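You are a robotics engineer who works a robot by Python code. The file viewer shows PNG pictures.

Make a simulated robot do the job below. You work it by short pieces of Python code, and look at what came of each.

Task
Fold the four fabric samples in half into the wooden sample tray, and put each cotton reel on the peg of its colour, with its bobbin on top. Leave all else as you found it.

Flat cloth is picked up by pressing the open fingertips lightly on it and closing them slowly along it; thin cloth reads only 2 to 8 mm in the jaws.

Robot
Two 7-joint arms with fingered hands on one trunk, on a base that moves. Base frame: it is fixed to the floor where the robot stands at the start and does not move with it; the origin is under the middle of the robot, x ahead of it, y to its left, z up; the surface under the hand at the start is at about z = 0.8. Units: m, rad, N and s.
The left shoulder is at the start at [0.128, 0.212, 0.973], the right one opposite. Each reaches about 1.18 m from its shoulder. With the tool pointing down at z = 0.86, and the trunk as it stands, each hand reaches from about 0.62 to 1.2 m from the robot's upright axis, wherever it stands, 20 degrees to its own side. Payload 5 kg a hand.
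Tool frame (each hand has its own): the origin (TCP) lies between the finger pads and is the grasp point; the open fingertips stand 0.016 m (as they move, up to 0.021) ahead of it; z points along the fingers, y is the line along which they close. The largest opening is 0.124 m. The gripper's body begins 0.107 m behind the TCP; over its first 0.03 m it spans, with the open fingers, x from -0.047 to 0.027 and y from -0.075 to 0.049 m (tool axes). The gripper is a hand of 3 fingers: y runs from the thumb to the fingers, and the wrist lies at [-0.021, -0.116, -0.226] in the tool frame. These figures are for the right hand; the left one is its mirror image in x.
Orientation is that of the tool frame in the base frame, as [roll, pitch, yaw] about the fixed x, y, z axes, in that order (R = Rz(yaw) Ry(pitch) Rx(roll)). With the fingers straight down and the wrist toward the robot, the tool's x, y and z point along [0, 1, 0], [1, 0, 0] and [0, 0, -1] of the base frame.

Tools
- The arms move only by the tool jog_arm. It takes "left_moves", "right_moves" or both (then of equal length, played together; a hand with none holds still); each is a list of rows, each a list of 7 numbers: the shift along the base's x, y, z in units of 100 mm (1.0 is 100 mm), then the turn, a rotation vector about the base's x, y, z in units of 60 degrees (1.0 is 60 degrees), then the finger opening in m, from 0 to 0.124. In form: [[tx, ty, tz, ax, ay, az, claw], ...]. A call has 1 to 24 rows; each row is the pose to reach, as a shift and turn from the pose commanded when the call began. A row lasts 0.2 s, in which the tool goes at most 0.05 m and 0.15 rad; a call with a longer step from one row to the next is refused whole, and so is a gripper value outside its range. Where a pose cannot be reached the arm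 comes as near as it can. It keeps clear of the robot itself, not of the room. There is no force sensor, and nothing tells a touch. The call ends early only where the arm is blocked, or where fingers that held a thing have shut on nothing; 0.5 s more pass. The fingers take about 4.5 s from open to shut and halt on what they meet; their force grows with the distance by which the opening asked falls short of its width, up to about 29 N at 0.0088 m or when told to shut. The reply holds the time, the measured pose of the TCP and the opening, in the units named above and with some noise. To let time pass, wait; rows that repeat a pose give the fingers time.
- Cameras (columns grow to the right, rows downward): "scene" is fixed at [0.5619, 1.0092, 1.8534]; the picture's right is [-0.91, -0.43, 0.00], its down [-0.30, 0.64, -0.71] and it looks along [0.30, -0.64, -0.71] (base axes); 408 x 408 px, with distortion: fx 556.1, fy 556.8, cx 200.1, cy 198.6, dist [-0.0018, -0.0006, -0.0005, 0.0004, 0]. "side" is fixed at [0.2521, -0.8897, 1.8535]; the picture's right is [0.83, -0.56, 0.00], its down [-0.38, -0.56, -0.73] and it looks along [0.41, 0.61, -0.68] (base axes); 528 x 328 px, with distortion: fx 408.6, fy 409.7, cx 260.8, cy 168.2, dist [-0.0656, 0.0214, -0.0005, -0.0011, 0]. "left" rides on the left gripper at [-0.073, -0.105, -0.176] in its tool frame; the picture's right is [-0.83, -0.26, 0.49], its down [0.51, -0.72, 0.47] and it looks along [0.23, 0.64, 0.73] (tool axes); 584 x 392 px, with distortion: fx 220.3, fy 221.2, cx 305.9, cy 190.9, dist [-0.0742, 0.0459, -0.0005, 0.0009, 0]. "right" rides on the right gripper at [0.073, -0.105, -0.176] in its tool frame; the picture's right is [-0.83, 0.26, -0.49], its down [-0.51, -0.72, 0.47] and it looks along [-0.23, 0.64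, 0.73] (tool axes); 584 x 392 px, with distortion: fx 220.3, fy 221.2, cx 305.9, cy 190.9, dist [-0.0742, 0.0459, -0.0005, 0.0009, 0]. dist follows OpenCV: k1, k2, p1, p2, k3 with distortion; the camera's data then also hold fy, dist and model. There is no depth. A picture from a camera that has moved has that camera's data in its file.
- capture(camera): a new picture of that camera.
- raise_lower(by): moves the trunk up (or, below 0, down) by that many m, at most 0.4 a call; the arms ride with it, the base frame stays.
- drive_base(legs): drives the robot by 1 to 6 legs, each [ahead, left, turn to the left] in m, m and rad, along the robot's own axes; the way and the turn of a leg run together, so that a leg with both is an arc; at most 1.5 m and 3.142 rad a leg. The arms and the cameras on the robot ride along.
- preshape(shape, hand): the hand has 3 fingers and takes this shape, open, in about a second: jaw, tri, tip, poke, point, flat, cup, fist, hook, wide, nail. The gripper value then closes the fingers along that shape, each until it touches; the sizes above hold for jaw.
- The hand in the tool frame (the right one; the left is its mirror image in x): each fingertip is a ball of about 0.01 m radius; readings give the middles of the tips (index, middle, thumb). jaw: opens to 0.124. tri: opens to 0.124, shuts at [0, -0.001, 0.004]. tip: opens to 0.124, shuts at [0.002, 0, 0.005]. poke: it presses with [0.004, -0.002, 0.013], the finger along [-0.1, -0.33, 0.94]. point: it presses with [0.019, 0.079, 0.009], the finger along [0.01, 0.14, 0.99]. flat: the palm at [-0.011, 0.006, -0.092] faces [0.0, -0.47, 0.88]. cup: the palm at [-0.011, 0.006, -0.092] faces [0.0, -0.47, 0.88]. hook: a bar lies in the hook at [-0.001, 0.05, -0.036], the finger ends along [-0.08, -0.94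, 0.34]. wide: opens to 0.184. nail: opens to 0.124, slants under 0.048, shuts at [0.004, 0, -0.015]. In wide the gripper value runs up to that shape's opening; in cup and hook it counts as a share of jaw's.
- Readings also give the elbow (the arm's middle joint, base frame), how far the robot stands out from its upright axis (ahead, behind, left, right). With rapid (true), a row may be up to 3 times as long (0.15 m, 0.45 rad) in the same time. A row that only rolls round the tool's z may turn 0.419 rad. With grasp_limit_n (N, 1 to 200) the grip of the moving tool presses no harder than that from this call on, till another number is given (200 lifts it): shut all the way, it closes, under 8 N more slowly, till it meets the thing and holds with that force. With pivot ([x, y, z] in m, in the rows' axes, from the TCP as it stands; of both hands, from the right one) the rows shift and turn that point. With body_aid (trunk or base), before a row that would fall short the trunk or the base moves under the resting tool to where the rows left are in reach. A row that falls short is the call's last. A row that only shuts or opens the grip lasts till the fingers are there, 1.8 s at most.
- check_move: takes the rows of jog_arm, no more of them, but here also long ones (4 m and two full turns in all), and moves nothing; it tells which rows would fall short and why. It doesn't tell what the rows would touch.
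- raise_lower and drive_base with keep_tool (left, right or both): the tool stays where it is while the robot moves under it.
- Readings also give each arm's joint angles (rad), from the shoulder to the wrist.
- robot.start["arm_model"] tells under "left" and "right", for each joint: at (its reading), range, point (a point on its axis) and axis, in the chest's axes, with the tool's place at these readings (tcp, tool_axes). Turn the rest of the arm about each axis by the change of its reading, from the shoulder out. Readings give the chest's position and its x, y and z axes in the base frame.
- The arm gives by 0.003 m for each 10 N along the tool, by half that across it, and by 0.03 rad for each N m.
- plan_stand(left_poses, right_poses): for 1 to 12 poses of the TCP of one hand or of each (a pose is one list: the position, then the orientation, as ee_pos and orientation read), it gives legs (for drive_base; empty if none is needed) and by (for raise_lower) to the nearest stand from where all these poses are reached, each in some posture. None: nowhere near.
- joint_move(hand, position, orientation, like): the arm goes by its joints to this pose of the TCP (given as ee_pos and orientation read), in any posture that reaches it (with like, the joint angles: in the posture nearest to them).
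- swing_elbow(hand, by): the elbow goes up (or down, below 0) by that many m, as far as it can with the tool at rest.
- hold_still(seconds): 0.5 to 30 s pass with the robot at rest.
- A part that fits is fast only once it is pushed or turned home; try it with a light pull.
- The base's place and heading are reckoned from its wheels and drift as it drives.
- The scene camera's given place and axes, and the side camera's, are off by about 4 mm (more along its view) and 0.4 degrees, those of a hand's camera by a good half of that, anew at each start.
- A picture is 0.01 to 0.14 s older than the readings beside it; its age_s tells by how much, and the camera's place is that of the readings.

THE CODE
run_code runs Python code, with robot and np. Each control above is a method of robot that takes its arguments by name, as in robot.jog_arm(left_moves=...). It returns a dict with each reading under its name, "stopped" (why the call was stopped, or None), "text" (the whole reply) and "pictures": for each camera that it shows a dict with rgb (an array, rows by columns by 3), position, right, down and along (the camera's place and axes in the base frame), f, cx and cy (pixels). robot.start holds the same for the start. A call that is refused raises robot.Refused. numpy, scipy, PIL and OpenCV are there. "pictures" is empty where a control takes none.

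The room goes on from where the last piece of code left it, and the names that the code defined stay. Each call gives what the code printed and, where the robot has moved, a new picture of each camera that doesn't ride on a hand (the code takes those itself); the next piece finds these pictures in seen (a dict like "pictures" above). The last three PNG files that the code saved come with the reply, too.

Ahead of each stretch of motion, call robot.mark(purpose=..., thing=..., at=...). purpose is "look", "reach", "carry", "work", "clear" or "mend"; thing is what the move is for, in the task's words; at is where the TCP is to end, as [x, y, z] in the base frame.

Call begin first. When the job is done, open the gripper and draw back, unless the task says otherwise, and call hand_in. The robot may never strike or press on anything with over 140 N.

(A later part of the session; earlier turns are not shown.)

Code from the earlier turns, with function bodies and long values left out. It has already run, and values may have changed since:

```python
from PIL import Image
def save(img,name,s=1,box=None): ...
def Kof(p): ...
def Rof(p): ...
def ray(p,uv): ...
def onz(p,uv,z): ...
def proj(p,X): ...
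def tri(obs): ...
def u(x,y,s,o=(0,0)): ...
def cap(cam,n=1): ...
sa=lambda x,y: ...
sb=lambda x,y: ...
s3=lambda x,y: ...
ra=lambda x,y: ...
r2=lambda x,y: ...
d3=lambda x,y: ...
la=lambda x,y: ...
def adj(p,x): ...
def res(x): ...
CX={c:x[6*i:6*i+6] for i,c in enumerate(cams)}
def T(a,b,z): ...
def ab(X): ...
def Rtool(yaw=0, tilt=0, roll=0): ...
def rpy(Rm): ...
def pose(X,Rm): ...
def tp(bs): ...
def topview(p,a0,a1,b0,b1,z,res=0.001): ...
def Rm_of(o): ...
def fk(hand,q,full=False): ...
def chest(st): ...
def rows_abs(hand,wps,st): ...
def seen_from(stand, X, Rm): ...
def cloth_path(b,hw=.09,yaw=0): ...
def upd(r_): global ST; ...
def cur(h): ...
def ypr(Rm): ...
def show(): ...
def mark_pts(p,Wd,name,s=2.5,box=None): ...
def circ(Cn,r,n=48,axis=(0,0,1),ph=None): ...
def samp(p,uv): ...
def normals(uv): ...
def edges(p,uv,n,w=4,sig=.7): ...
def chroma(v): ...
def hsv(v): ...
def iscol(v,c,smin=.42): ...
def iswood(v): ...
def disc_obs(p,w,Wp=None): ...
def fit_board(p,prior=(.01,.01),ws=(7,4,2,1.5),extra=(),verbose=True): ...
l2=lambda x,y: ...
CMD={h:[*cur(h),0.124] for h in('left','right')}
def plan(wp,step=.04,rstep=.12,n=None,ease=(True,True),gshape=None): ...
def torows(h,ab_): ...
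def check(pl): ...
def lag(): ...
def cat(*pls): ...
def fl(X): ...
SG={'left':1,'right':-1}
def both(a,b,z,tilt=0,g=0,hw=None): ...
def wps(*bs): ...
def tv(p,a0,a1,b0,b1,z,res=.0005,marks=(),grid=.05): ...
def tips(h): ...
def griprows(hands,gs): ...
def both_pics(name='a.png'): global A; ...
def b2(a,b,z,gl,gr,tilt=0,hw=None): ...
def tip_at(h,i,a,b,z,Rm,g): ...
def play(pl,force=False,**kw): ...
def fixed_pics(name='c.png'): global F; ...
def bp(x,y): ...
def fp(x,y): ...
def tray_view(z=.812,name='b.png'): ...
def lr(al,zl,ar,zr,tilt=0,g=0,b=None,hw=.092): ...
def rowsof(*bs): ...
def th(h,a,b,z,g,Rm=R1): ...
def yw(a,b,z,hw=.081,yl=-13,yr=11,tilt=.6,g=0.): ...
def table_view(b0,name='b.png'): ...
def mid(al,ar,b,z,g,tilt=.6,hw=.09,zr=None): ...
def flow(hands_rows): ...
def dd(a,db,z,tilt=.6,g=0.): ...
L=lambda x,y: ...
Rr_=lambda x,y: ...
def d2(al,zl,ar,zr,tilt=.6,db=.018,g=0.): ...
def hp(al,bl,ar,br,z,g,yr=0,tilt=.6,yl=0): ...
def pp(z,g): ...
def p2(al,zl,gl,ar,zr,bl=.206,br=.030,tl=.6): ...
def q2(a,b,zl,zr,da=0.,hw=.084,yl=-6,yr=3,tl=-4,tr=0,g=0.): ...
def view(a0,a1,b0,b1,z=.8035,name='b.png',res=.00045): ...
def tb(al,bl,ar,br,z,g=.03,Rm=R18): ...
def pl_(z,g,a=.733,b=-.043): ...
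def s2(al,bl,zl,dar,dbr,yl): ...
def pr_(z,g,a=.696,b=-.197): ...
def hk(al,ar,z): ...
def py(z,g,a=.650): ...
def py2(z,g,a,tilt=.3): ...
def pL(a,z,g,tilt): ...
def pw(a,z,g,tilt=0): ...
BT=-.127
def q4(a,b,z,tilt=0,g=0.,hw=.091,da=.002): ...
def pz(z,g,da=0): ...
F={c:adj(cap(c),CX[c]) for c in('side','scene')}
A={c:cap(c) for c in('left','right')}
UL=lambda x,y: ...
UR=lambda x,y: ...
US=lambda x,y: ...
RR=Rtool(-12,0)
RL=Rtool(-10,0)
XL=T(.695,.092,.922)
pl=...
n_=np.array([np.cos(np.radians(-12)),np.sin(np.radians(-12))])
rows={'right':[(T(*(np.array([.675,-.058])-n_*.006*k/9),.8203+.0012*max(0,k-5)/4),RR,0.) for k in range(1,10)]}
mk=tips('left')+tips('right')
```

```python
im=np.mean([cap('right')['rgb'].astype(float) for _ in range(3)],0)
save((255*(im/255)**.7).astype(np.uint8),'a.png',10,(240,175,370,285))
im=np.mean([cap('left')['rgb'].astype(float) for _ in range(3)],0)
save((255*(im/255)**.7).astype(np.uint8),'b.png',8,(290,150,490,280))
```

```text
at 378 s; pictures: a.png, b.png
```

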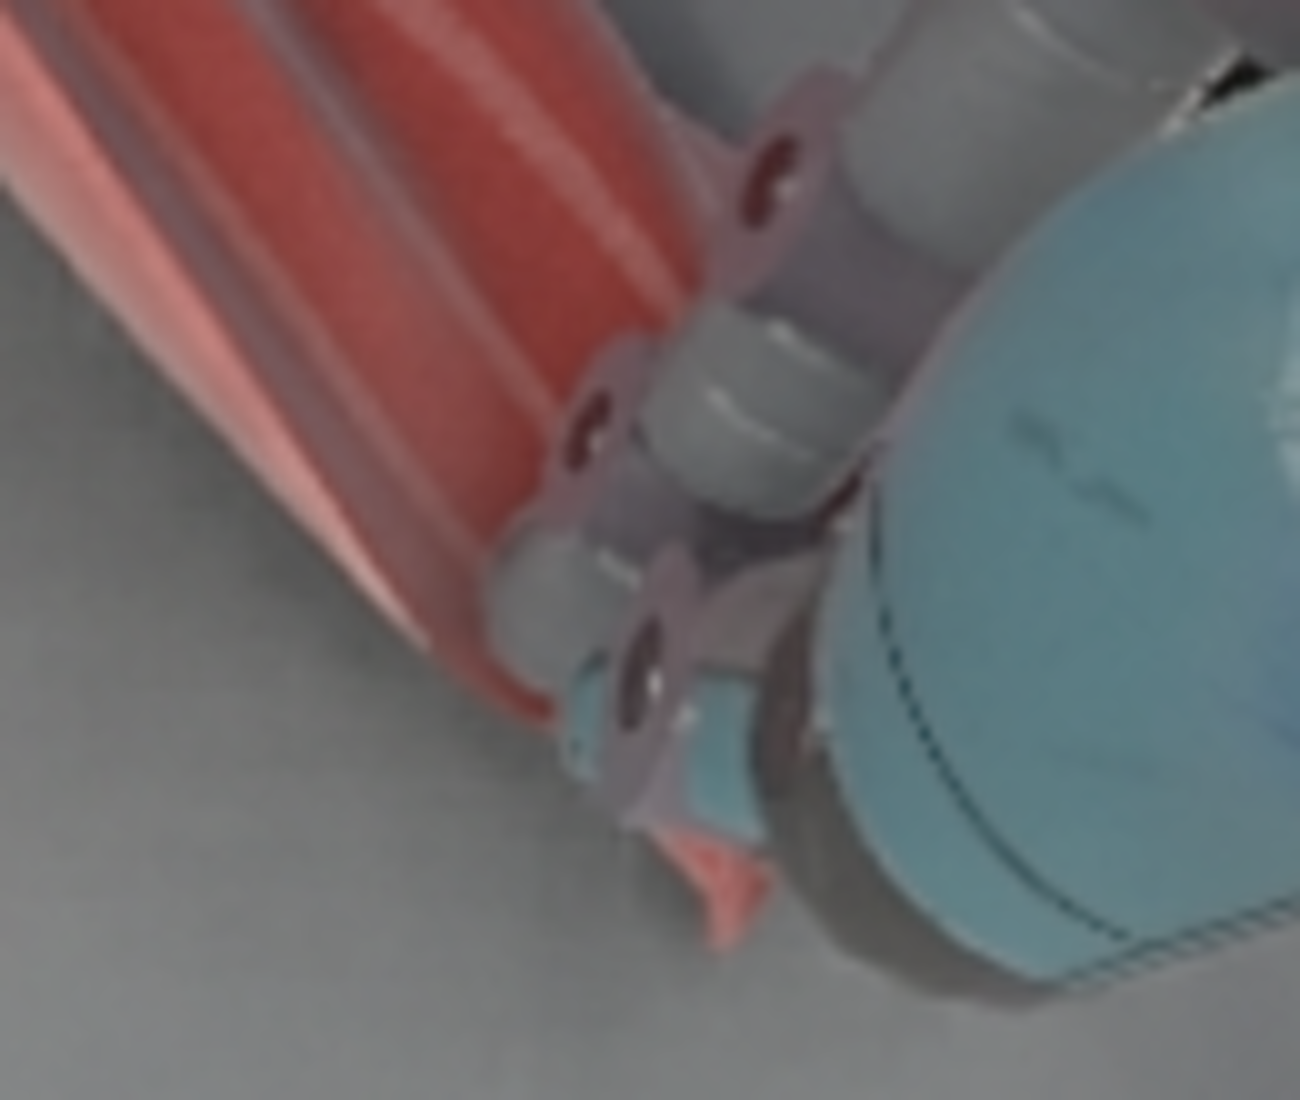

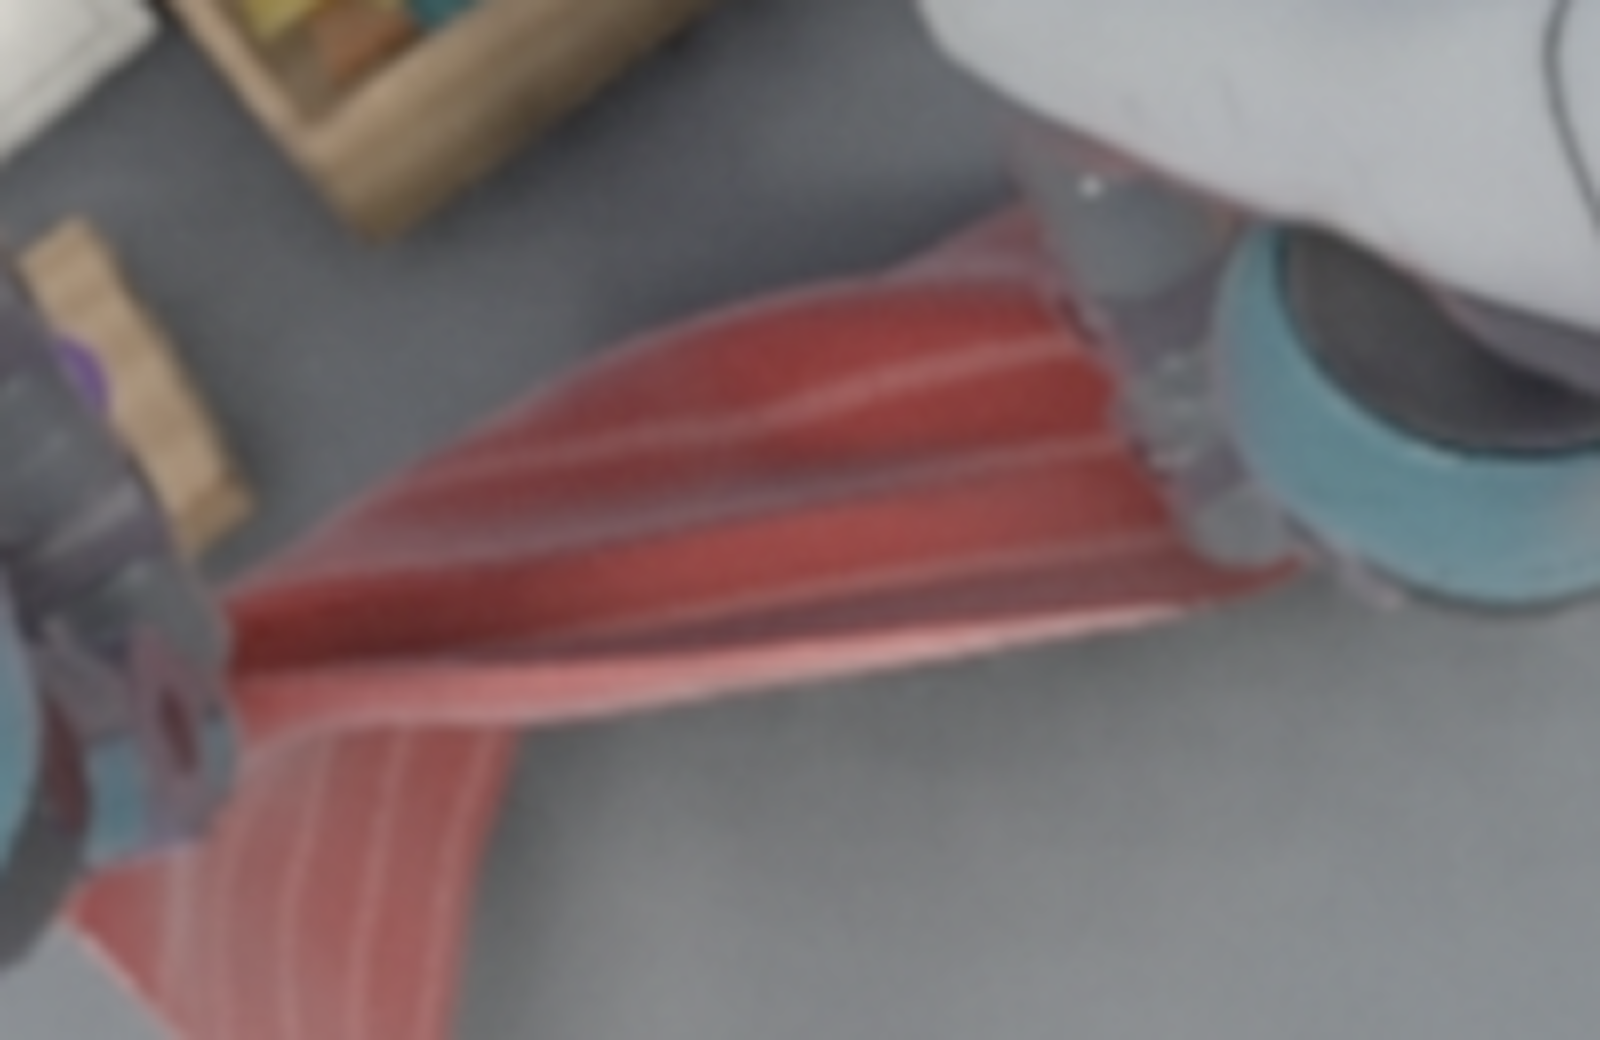

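```python
RR=Rtool(-12,1.0)
zs=[.828,.834,.837,.838,.838,.837,.834,.828,.821,.8165,.8150,.8150]
rows={'right':[(T(.670+.004*min(1,k/6),-.057+.010*min(1,k/7),z),RR,.039) for k,z in enumerate(zs,1)]}
try: play(rows)
except RuntimeError as e: print(e)
show()
both_pics()
mk=tips('left')+tips('right')
Image.fromarray(np.hstack([tv(A[c],.58,.84,-.17,.15,.81,res=.0004,marks=mk) for c in('left','right')])).save('b.png')
save(adj(cap('side'),CX['side'])['rgb'],'c.png',12,(215,175,305,275))
```

```text
left abz [0.6938 0.092  0.9198] yaw,tilt,roll [-10.12   0.09  -0.29] grip 0.0 elbow [0.566 0.575 1.103] q [2.587, 0.379, -1.487, 1.967, 1.25, -1.538, 1.421]
    tips [[-0.0043, 0.0081, 0.004], [0.0146, 0.0037, 0.006], [-0.0005, -0.0063, 0.0017]]
right abz [ 0.6748 -0.0461  0.8171] yaw,tilt,roll [-12.01   1.41   0.11] grip 0.0385 elbow [ 0.337 -0.426  0.989] q [2.367, 1.201, -1.464, 2.328, 1.052, -1.517, 1.332]
    tips [[0.0087, 0.029, 0.0048], [-0.0165, 0.0289, 0.005], [0.0003, -0.0291, 0.0027]]
t 381.2 stopped None base [0.0687, 0.2061, -0.299] chest [0.1727, 0.1748, 0.985]
at 382 s; pictures: scene, side, a.png, b.png, c.png
```

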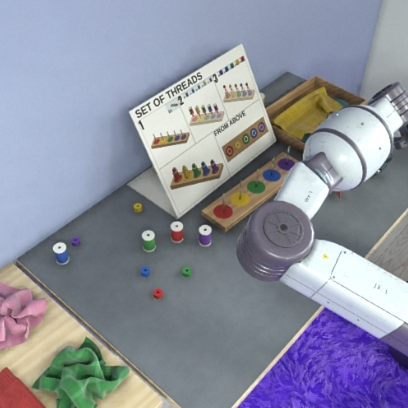

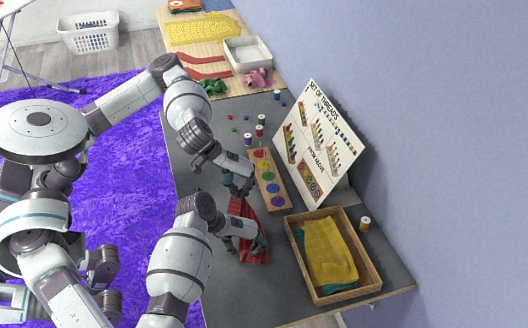

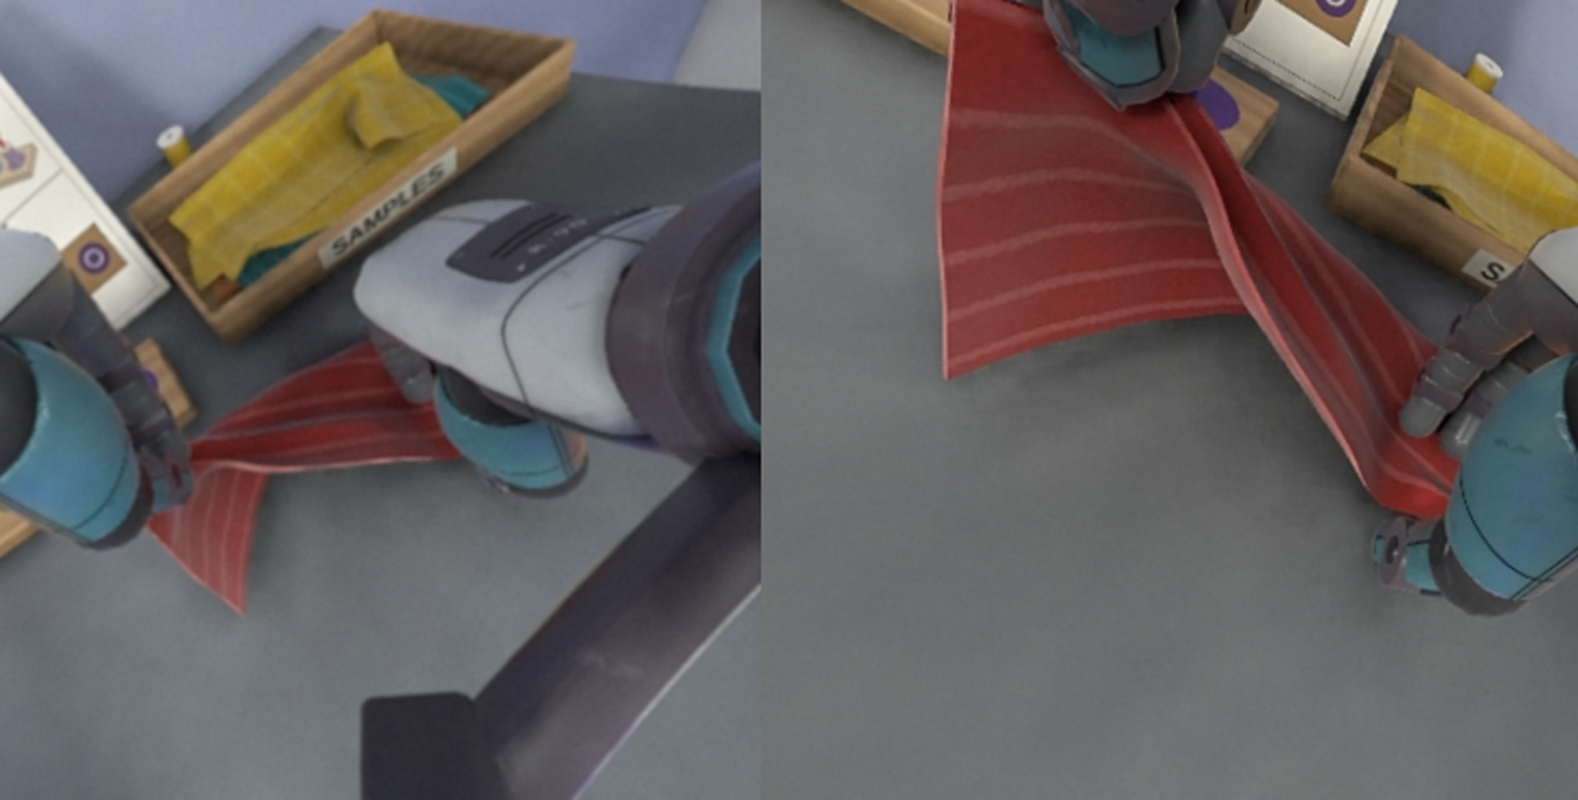

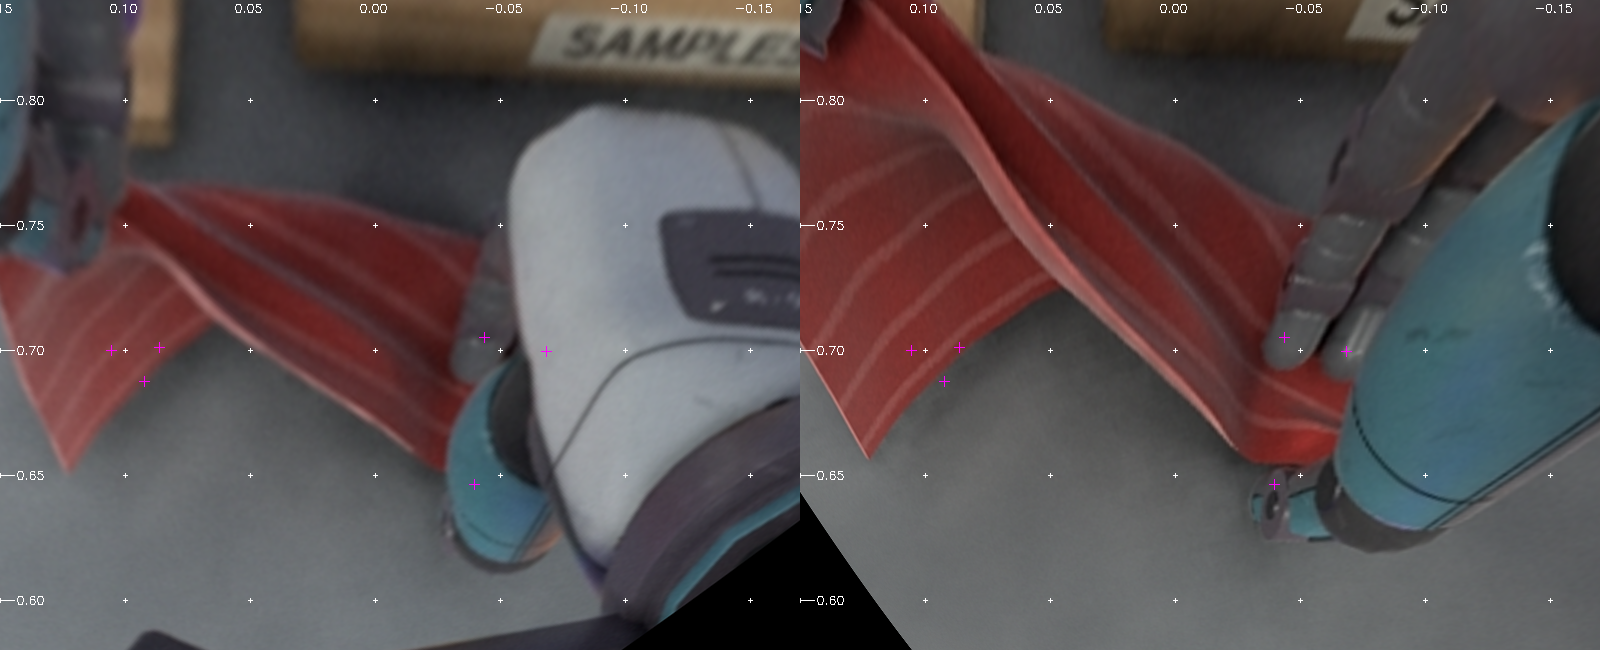

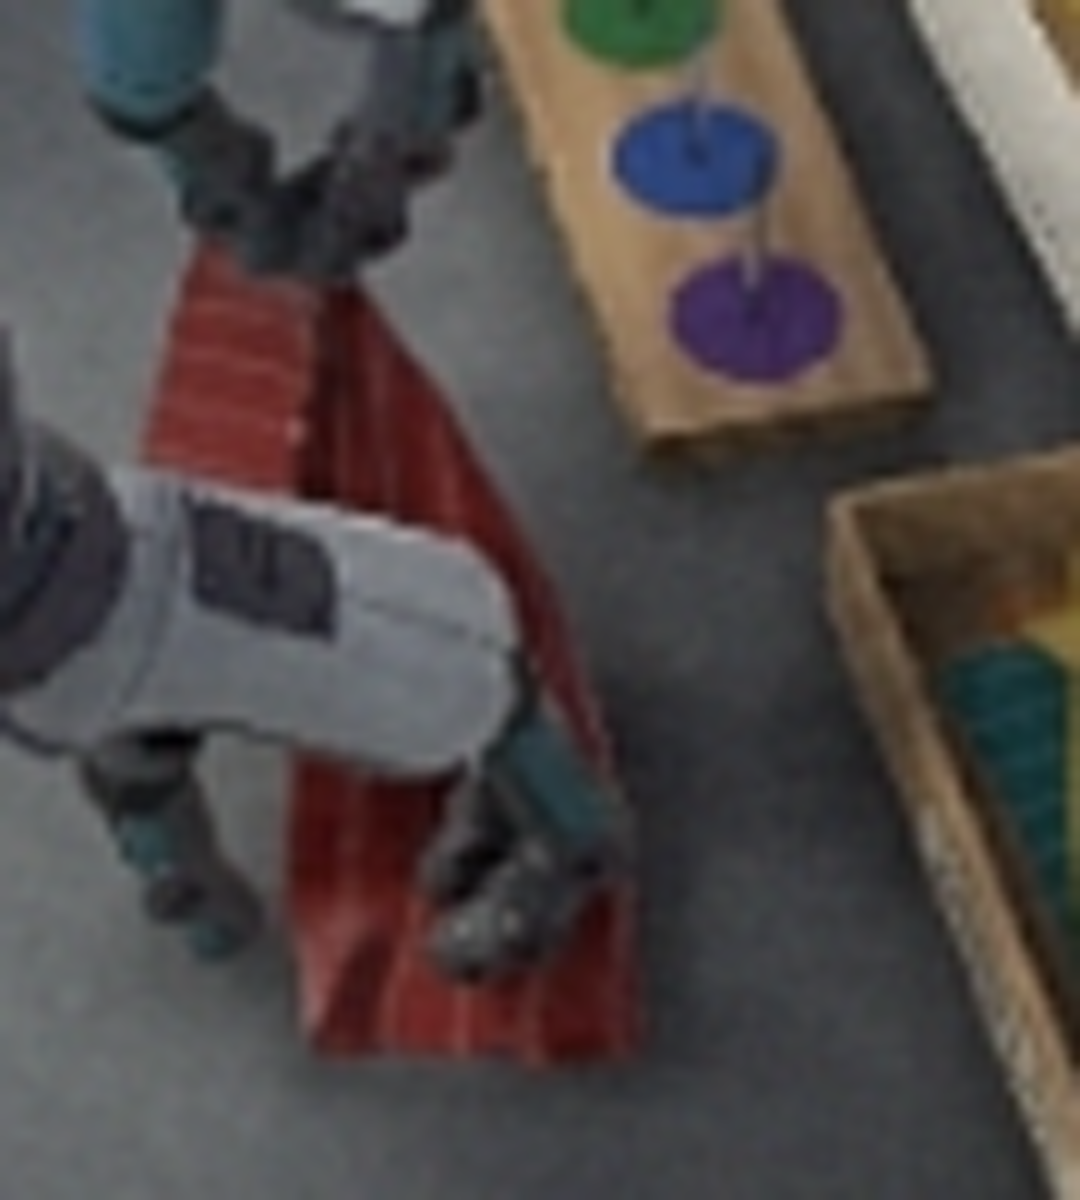

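```python
RR=Rtool(-12,.2)
zs=[.8146,.8143,.8143,.8143,.8143,.8143,.8145,.8148,.8152,.8154]
rows={'right':[(T(*(np.array([.674,-.047])+n_*.0011*min(k,8)),z),RR,0.) for k,z in enumerate(zs,1)]}
try: play(rows)
except RuntimeError as e: print(e)
show()
both_pics()
im=np.mean([cap('right')['rgb'].astype(float) for _ in range(3)],0)
save((255*(im/255)**.7).astype(np.uint8),'b.png',8,(220,155,380,285))
save(adj(cap('side'),CX['side'])['rgb'],'c.png',12,(215,175,305,275))
```

```text
left abz [0.6938 0.0922 0.9199] yaw,tilt,roll [-10.12   0.09  -0.29] grip 0.0 elbow [0.566 0.575 1.103] q [2.587, 0.379, -1.485, 1.967, 1.25, -1.538, 1.421]
    tips [[-0.0043, 0.0081, 0.004], [0.0146, 0.0037, 0.006], [-0.0005, -0.0063, 0.0017]]
right abz [ 0.6821 -0.0479  0.8166] yaw,tilt,roll [-11.89  -0.02  -0.11] grip 0.0073 elbow [ 0.342 -0.424  0.989] q [2.365, 1.189, -1.459, 2.297, 1.075, -1.517, 1.309]
    tips [[0.0088, 0.0225, 0.0036], [-0.0155, 0.0181, 0.0036], [0.0, -0.0053, 0.0038]]
t 384.1 stopped None base [0.0687, 0.2061, -0.299] chest [0.1727, 0.1749, 0.9849]
at 385 s; pictures: scene, side, a.png, b.png, c.png
```

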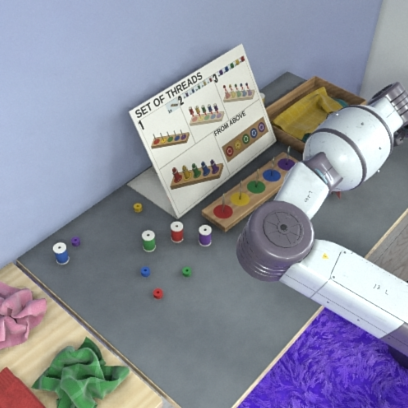

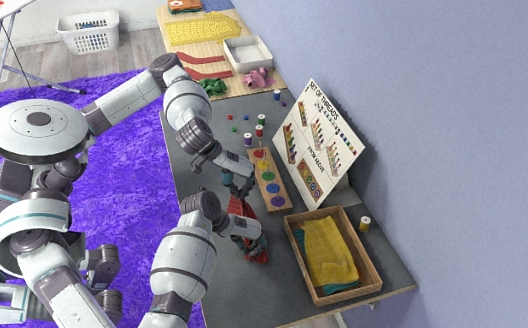

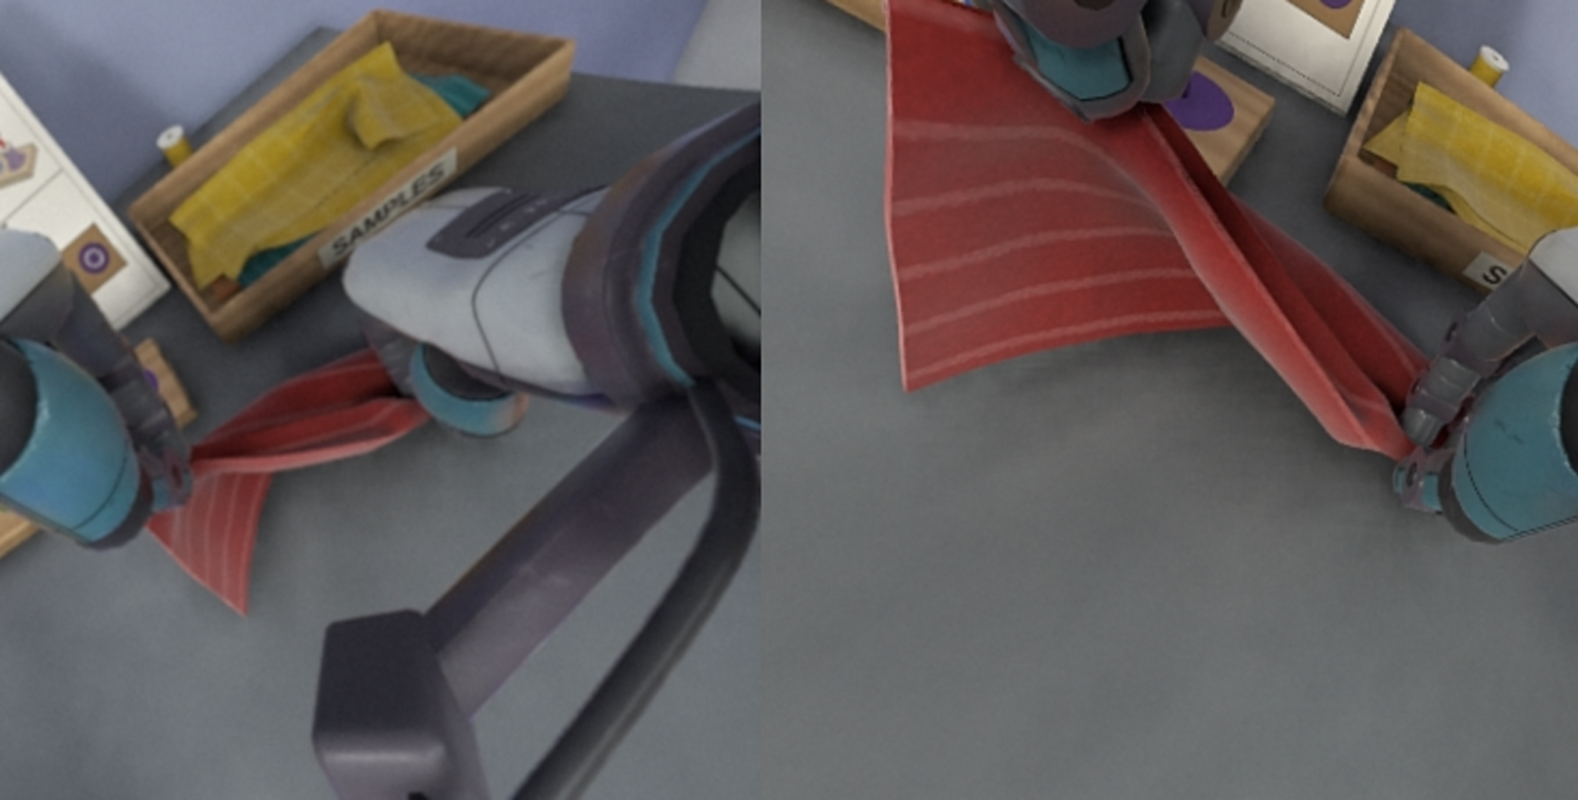

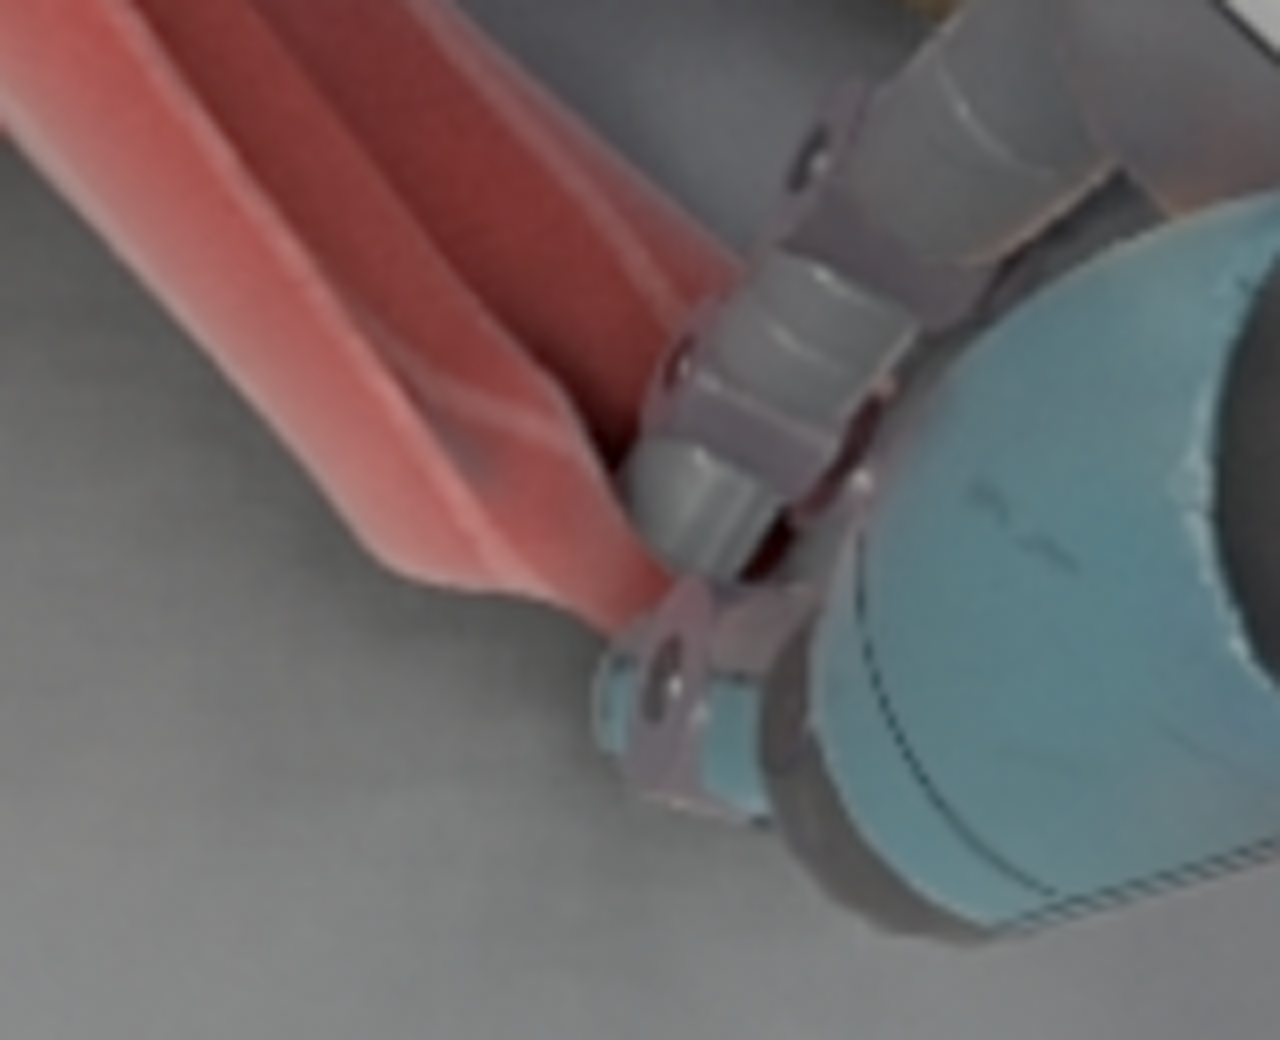

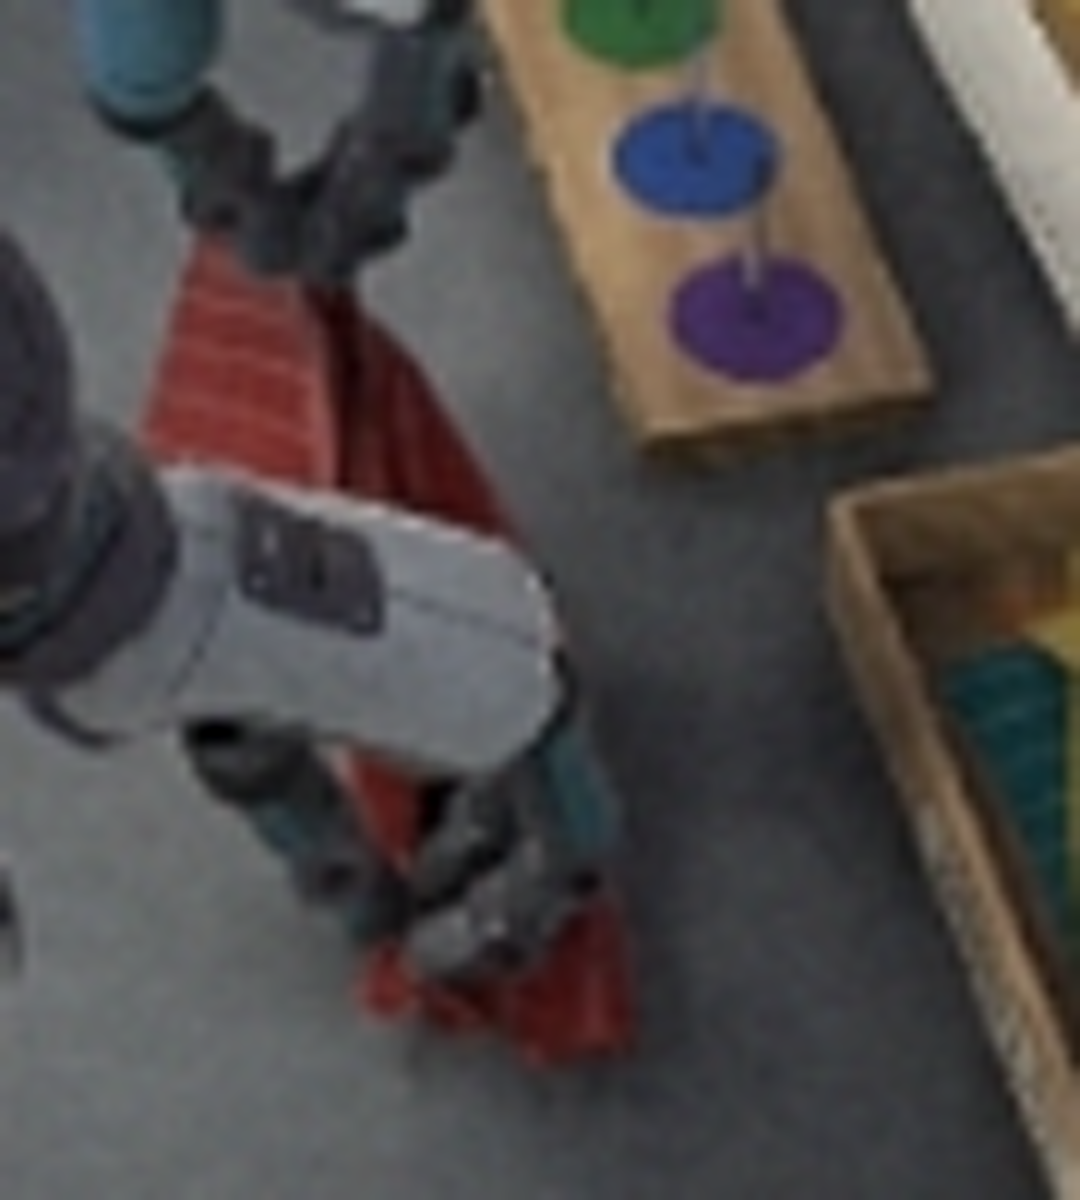

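```python
robot.mark(purpose="carry",thing="red fabric sample",at=T(.96,BT,.865).tolist())
def LR(l,r,g=0.):
    return {'left':(T(*l[:3]),Rtool(l[3],l[4] if len(l)>4 else 0),g),'right':(T(*r[:3]),Rtool(r[3],r[4] if len(r)>4 else 0),g)}
first=rowsof(LR((.695,.092,.922,-10),(.6835,-.049,.8175,-12)),LR((.695,.0915,.922,-10),(.684,-.049,.820,-12)),LR((.695,.091,.922,-10),(.685,-.050,.8235,-12)))
bak={h:list(CMD[h]) for h in SG}
for h in SG: CMD[h]=list(first[h][-1])
pl=plan(wps(LR((.70,.075,.930,-9),(.689,-.08,.86,-5)),LR((.708,.04,.945,-6),(.70,-.129,.915,2)),LR((.73,-.036,.957,-5),(.726,-.208,.957,5))),step=.022)
for h in SG: CMD[h]=bak[h]
pl={h:first[h]+pl[h] for h in SG}
print(len(pl['left']),check(pl))
try: play(pl)
except RuntimeError as e: print(e)
show()
both_pics(); fixed_pics()
```

```text
15 every row is in reach
left abz [ 0.7296 -0.0361  0.9544] yaw,tilt,roll [-5.02  0.09 -0.11] grip 0.0 elbow [0.58  0.435 1.132] q [2.637, 0.082, -1.492, 1.625, 1.267, -1.581, 1.45]
    tips [[-0.0051, 0.0073, 0.003], [0.0146, 0.0037, 0.006], [-0.0005, -0.0063, 0.0017]]
right abz [ 0.7267 -0.2073  0.9554] yaw,tilt,roll [ 4.89 -0.32  0.  ] grip 0.0059 elbow [ 0.267 -0.452  1.008] q [2.505, 1.347, -1.333, 1.934, 1.456, -1.401, 0.515]
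    tips [[0.0086, 0.0192, 0.0043], [-0.0161, 0.0137, 0.0034], [0.0008, 0.0016, 0.0001]]
t 388.0 stopped None base [0.0687, 0.206, -0.299] chest [0.1734, 0.1745, 0.9845]
at 390 s; pictures: scene, side, a.png, c.png
```

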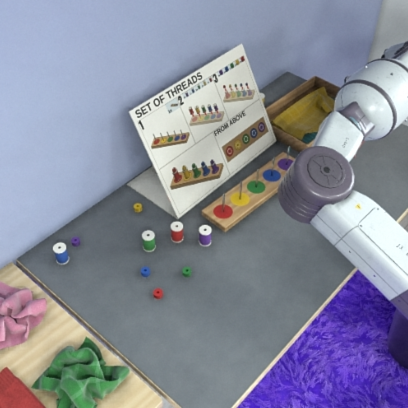

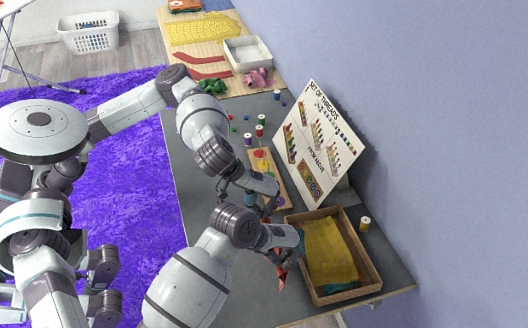

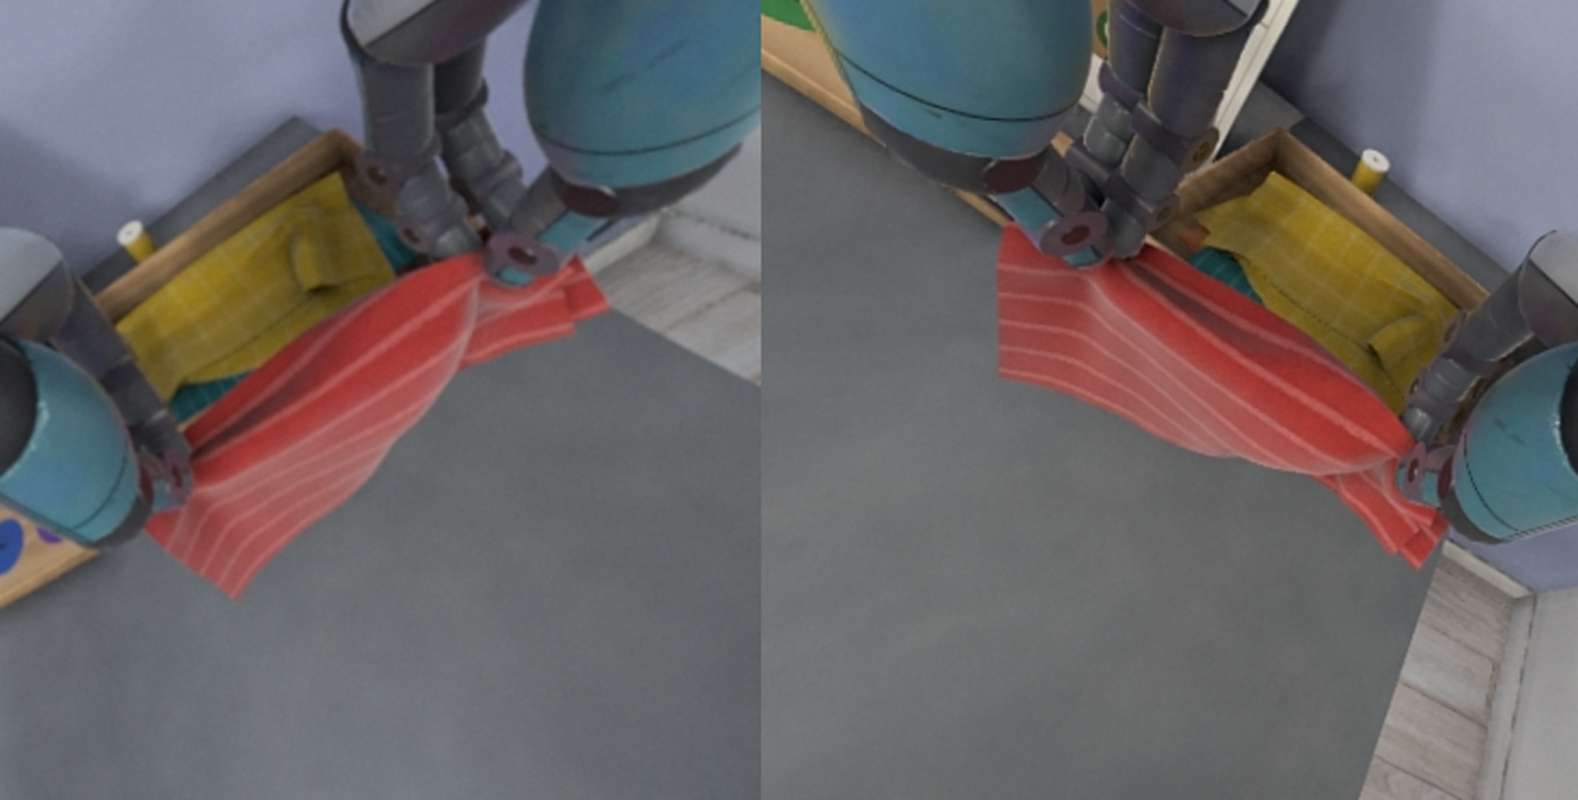

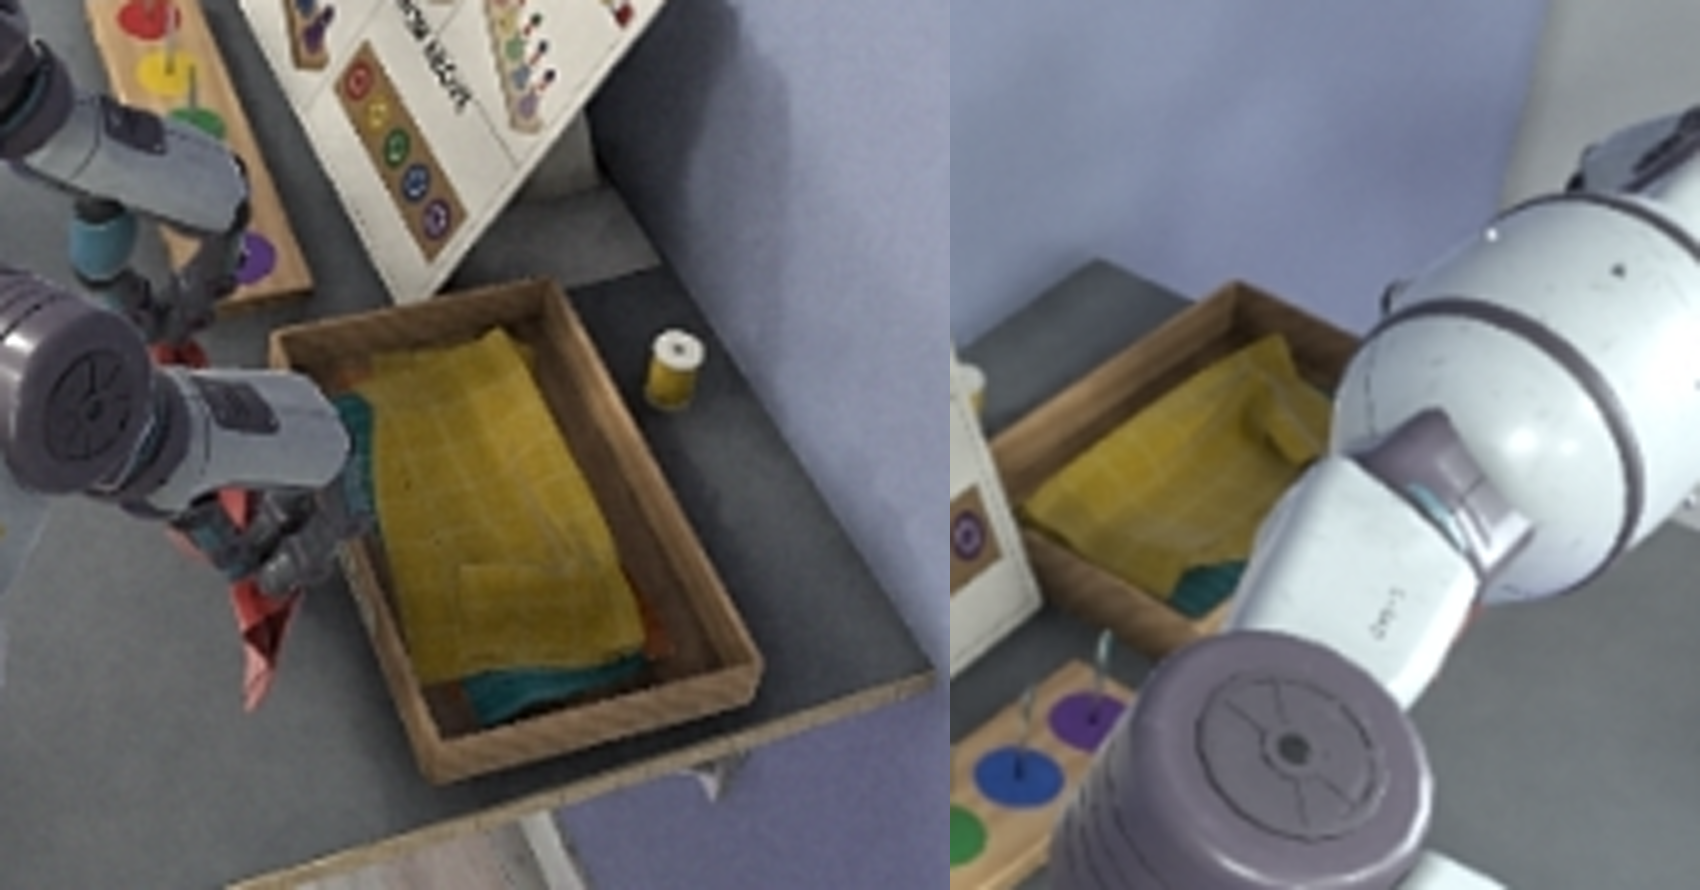

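```python
for c,nm,box,s in [('left','a.png',(290,110,530,310),6),('right','b.png',(100,110,340,300),6)]:
    im=np.mean([cap(c)['rgb'].astype(float) for _ in range(3)],0)
    save((255*(im/255)**.85).astype(np.uint8),nm,s,box)
im=np.mean([cap('side')['rgb'].astype(float) for _ in range(3)],0)
save((255*(im/255)**.75).astype(np.uint8),'c.png',14,(255,235,315,300))
```

```text
at 394 s; pictures: a.png, b.png, c.png
```

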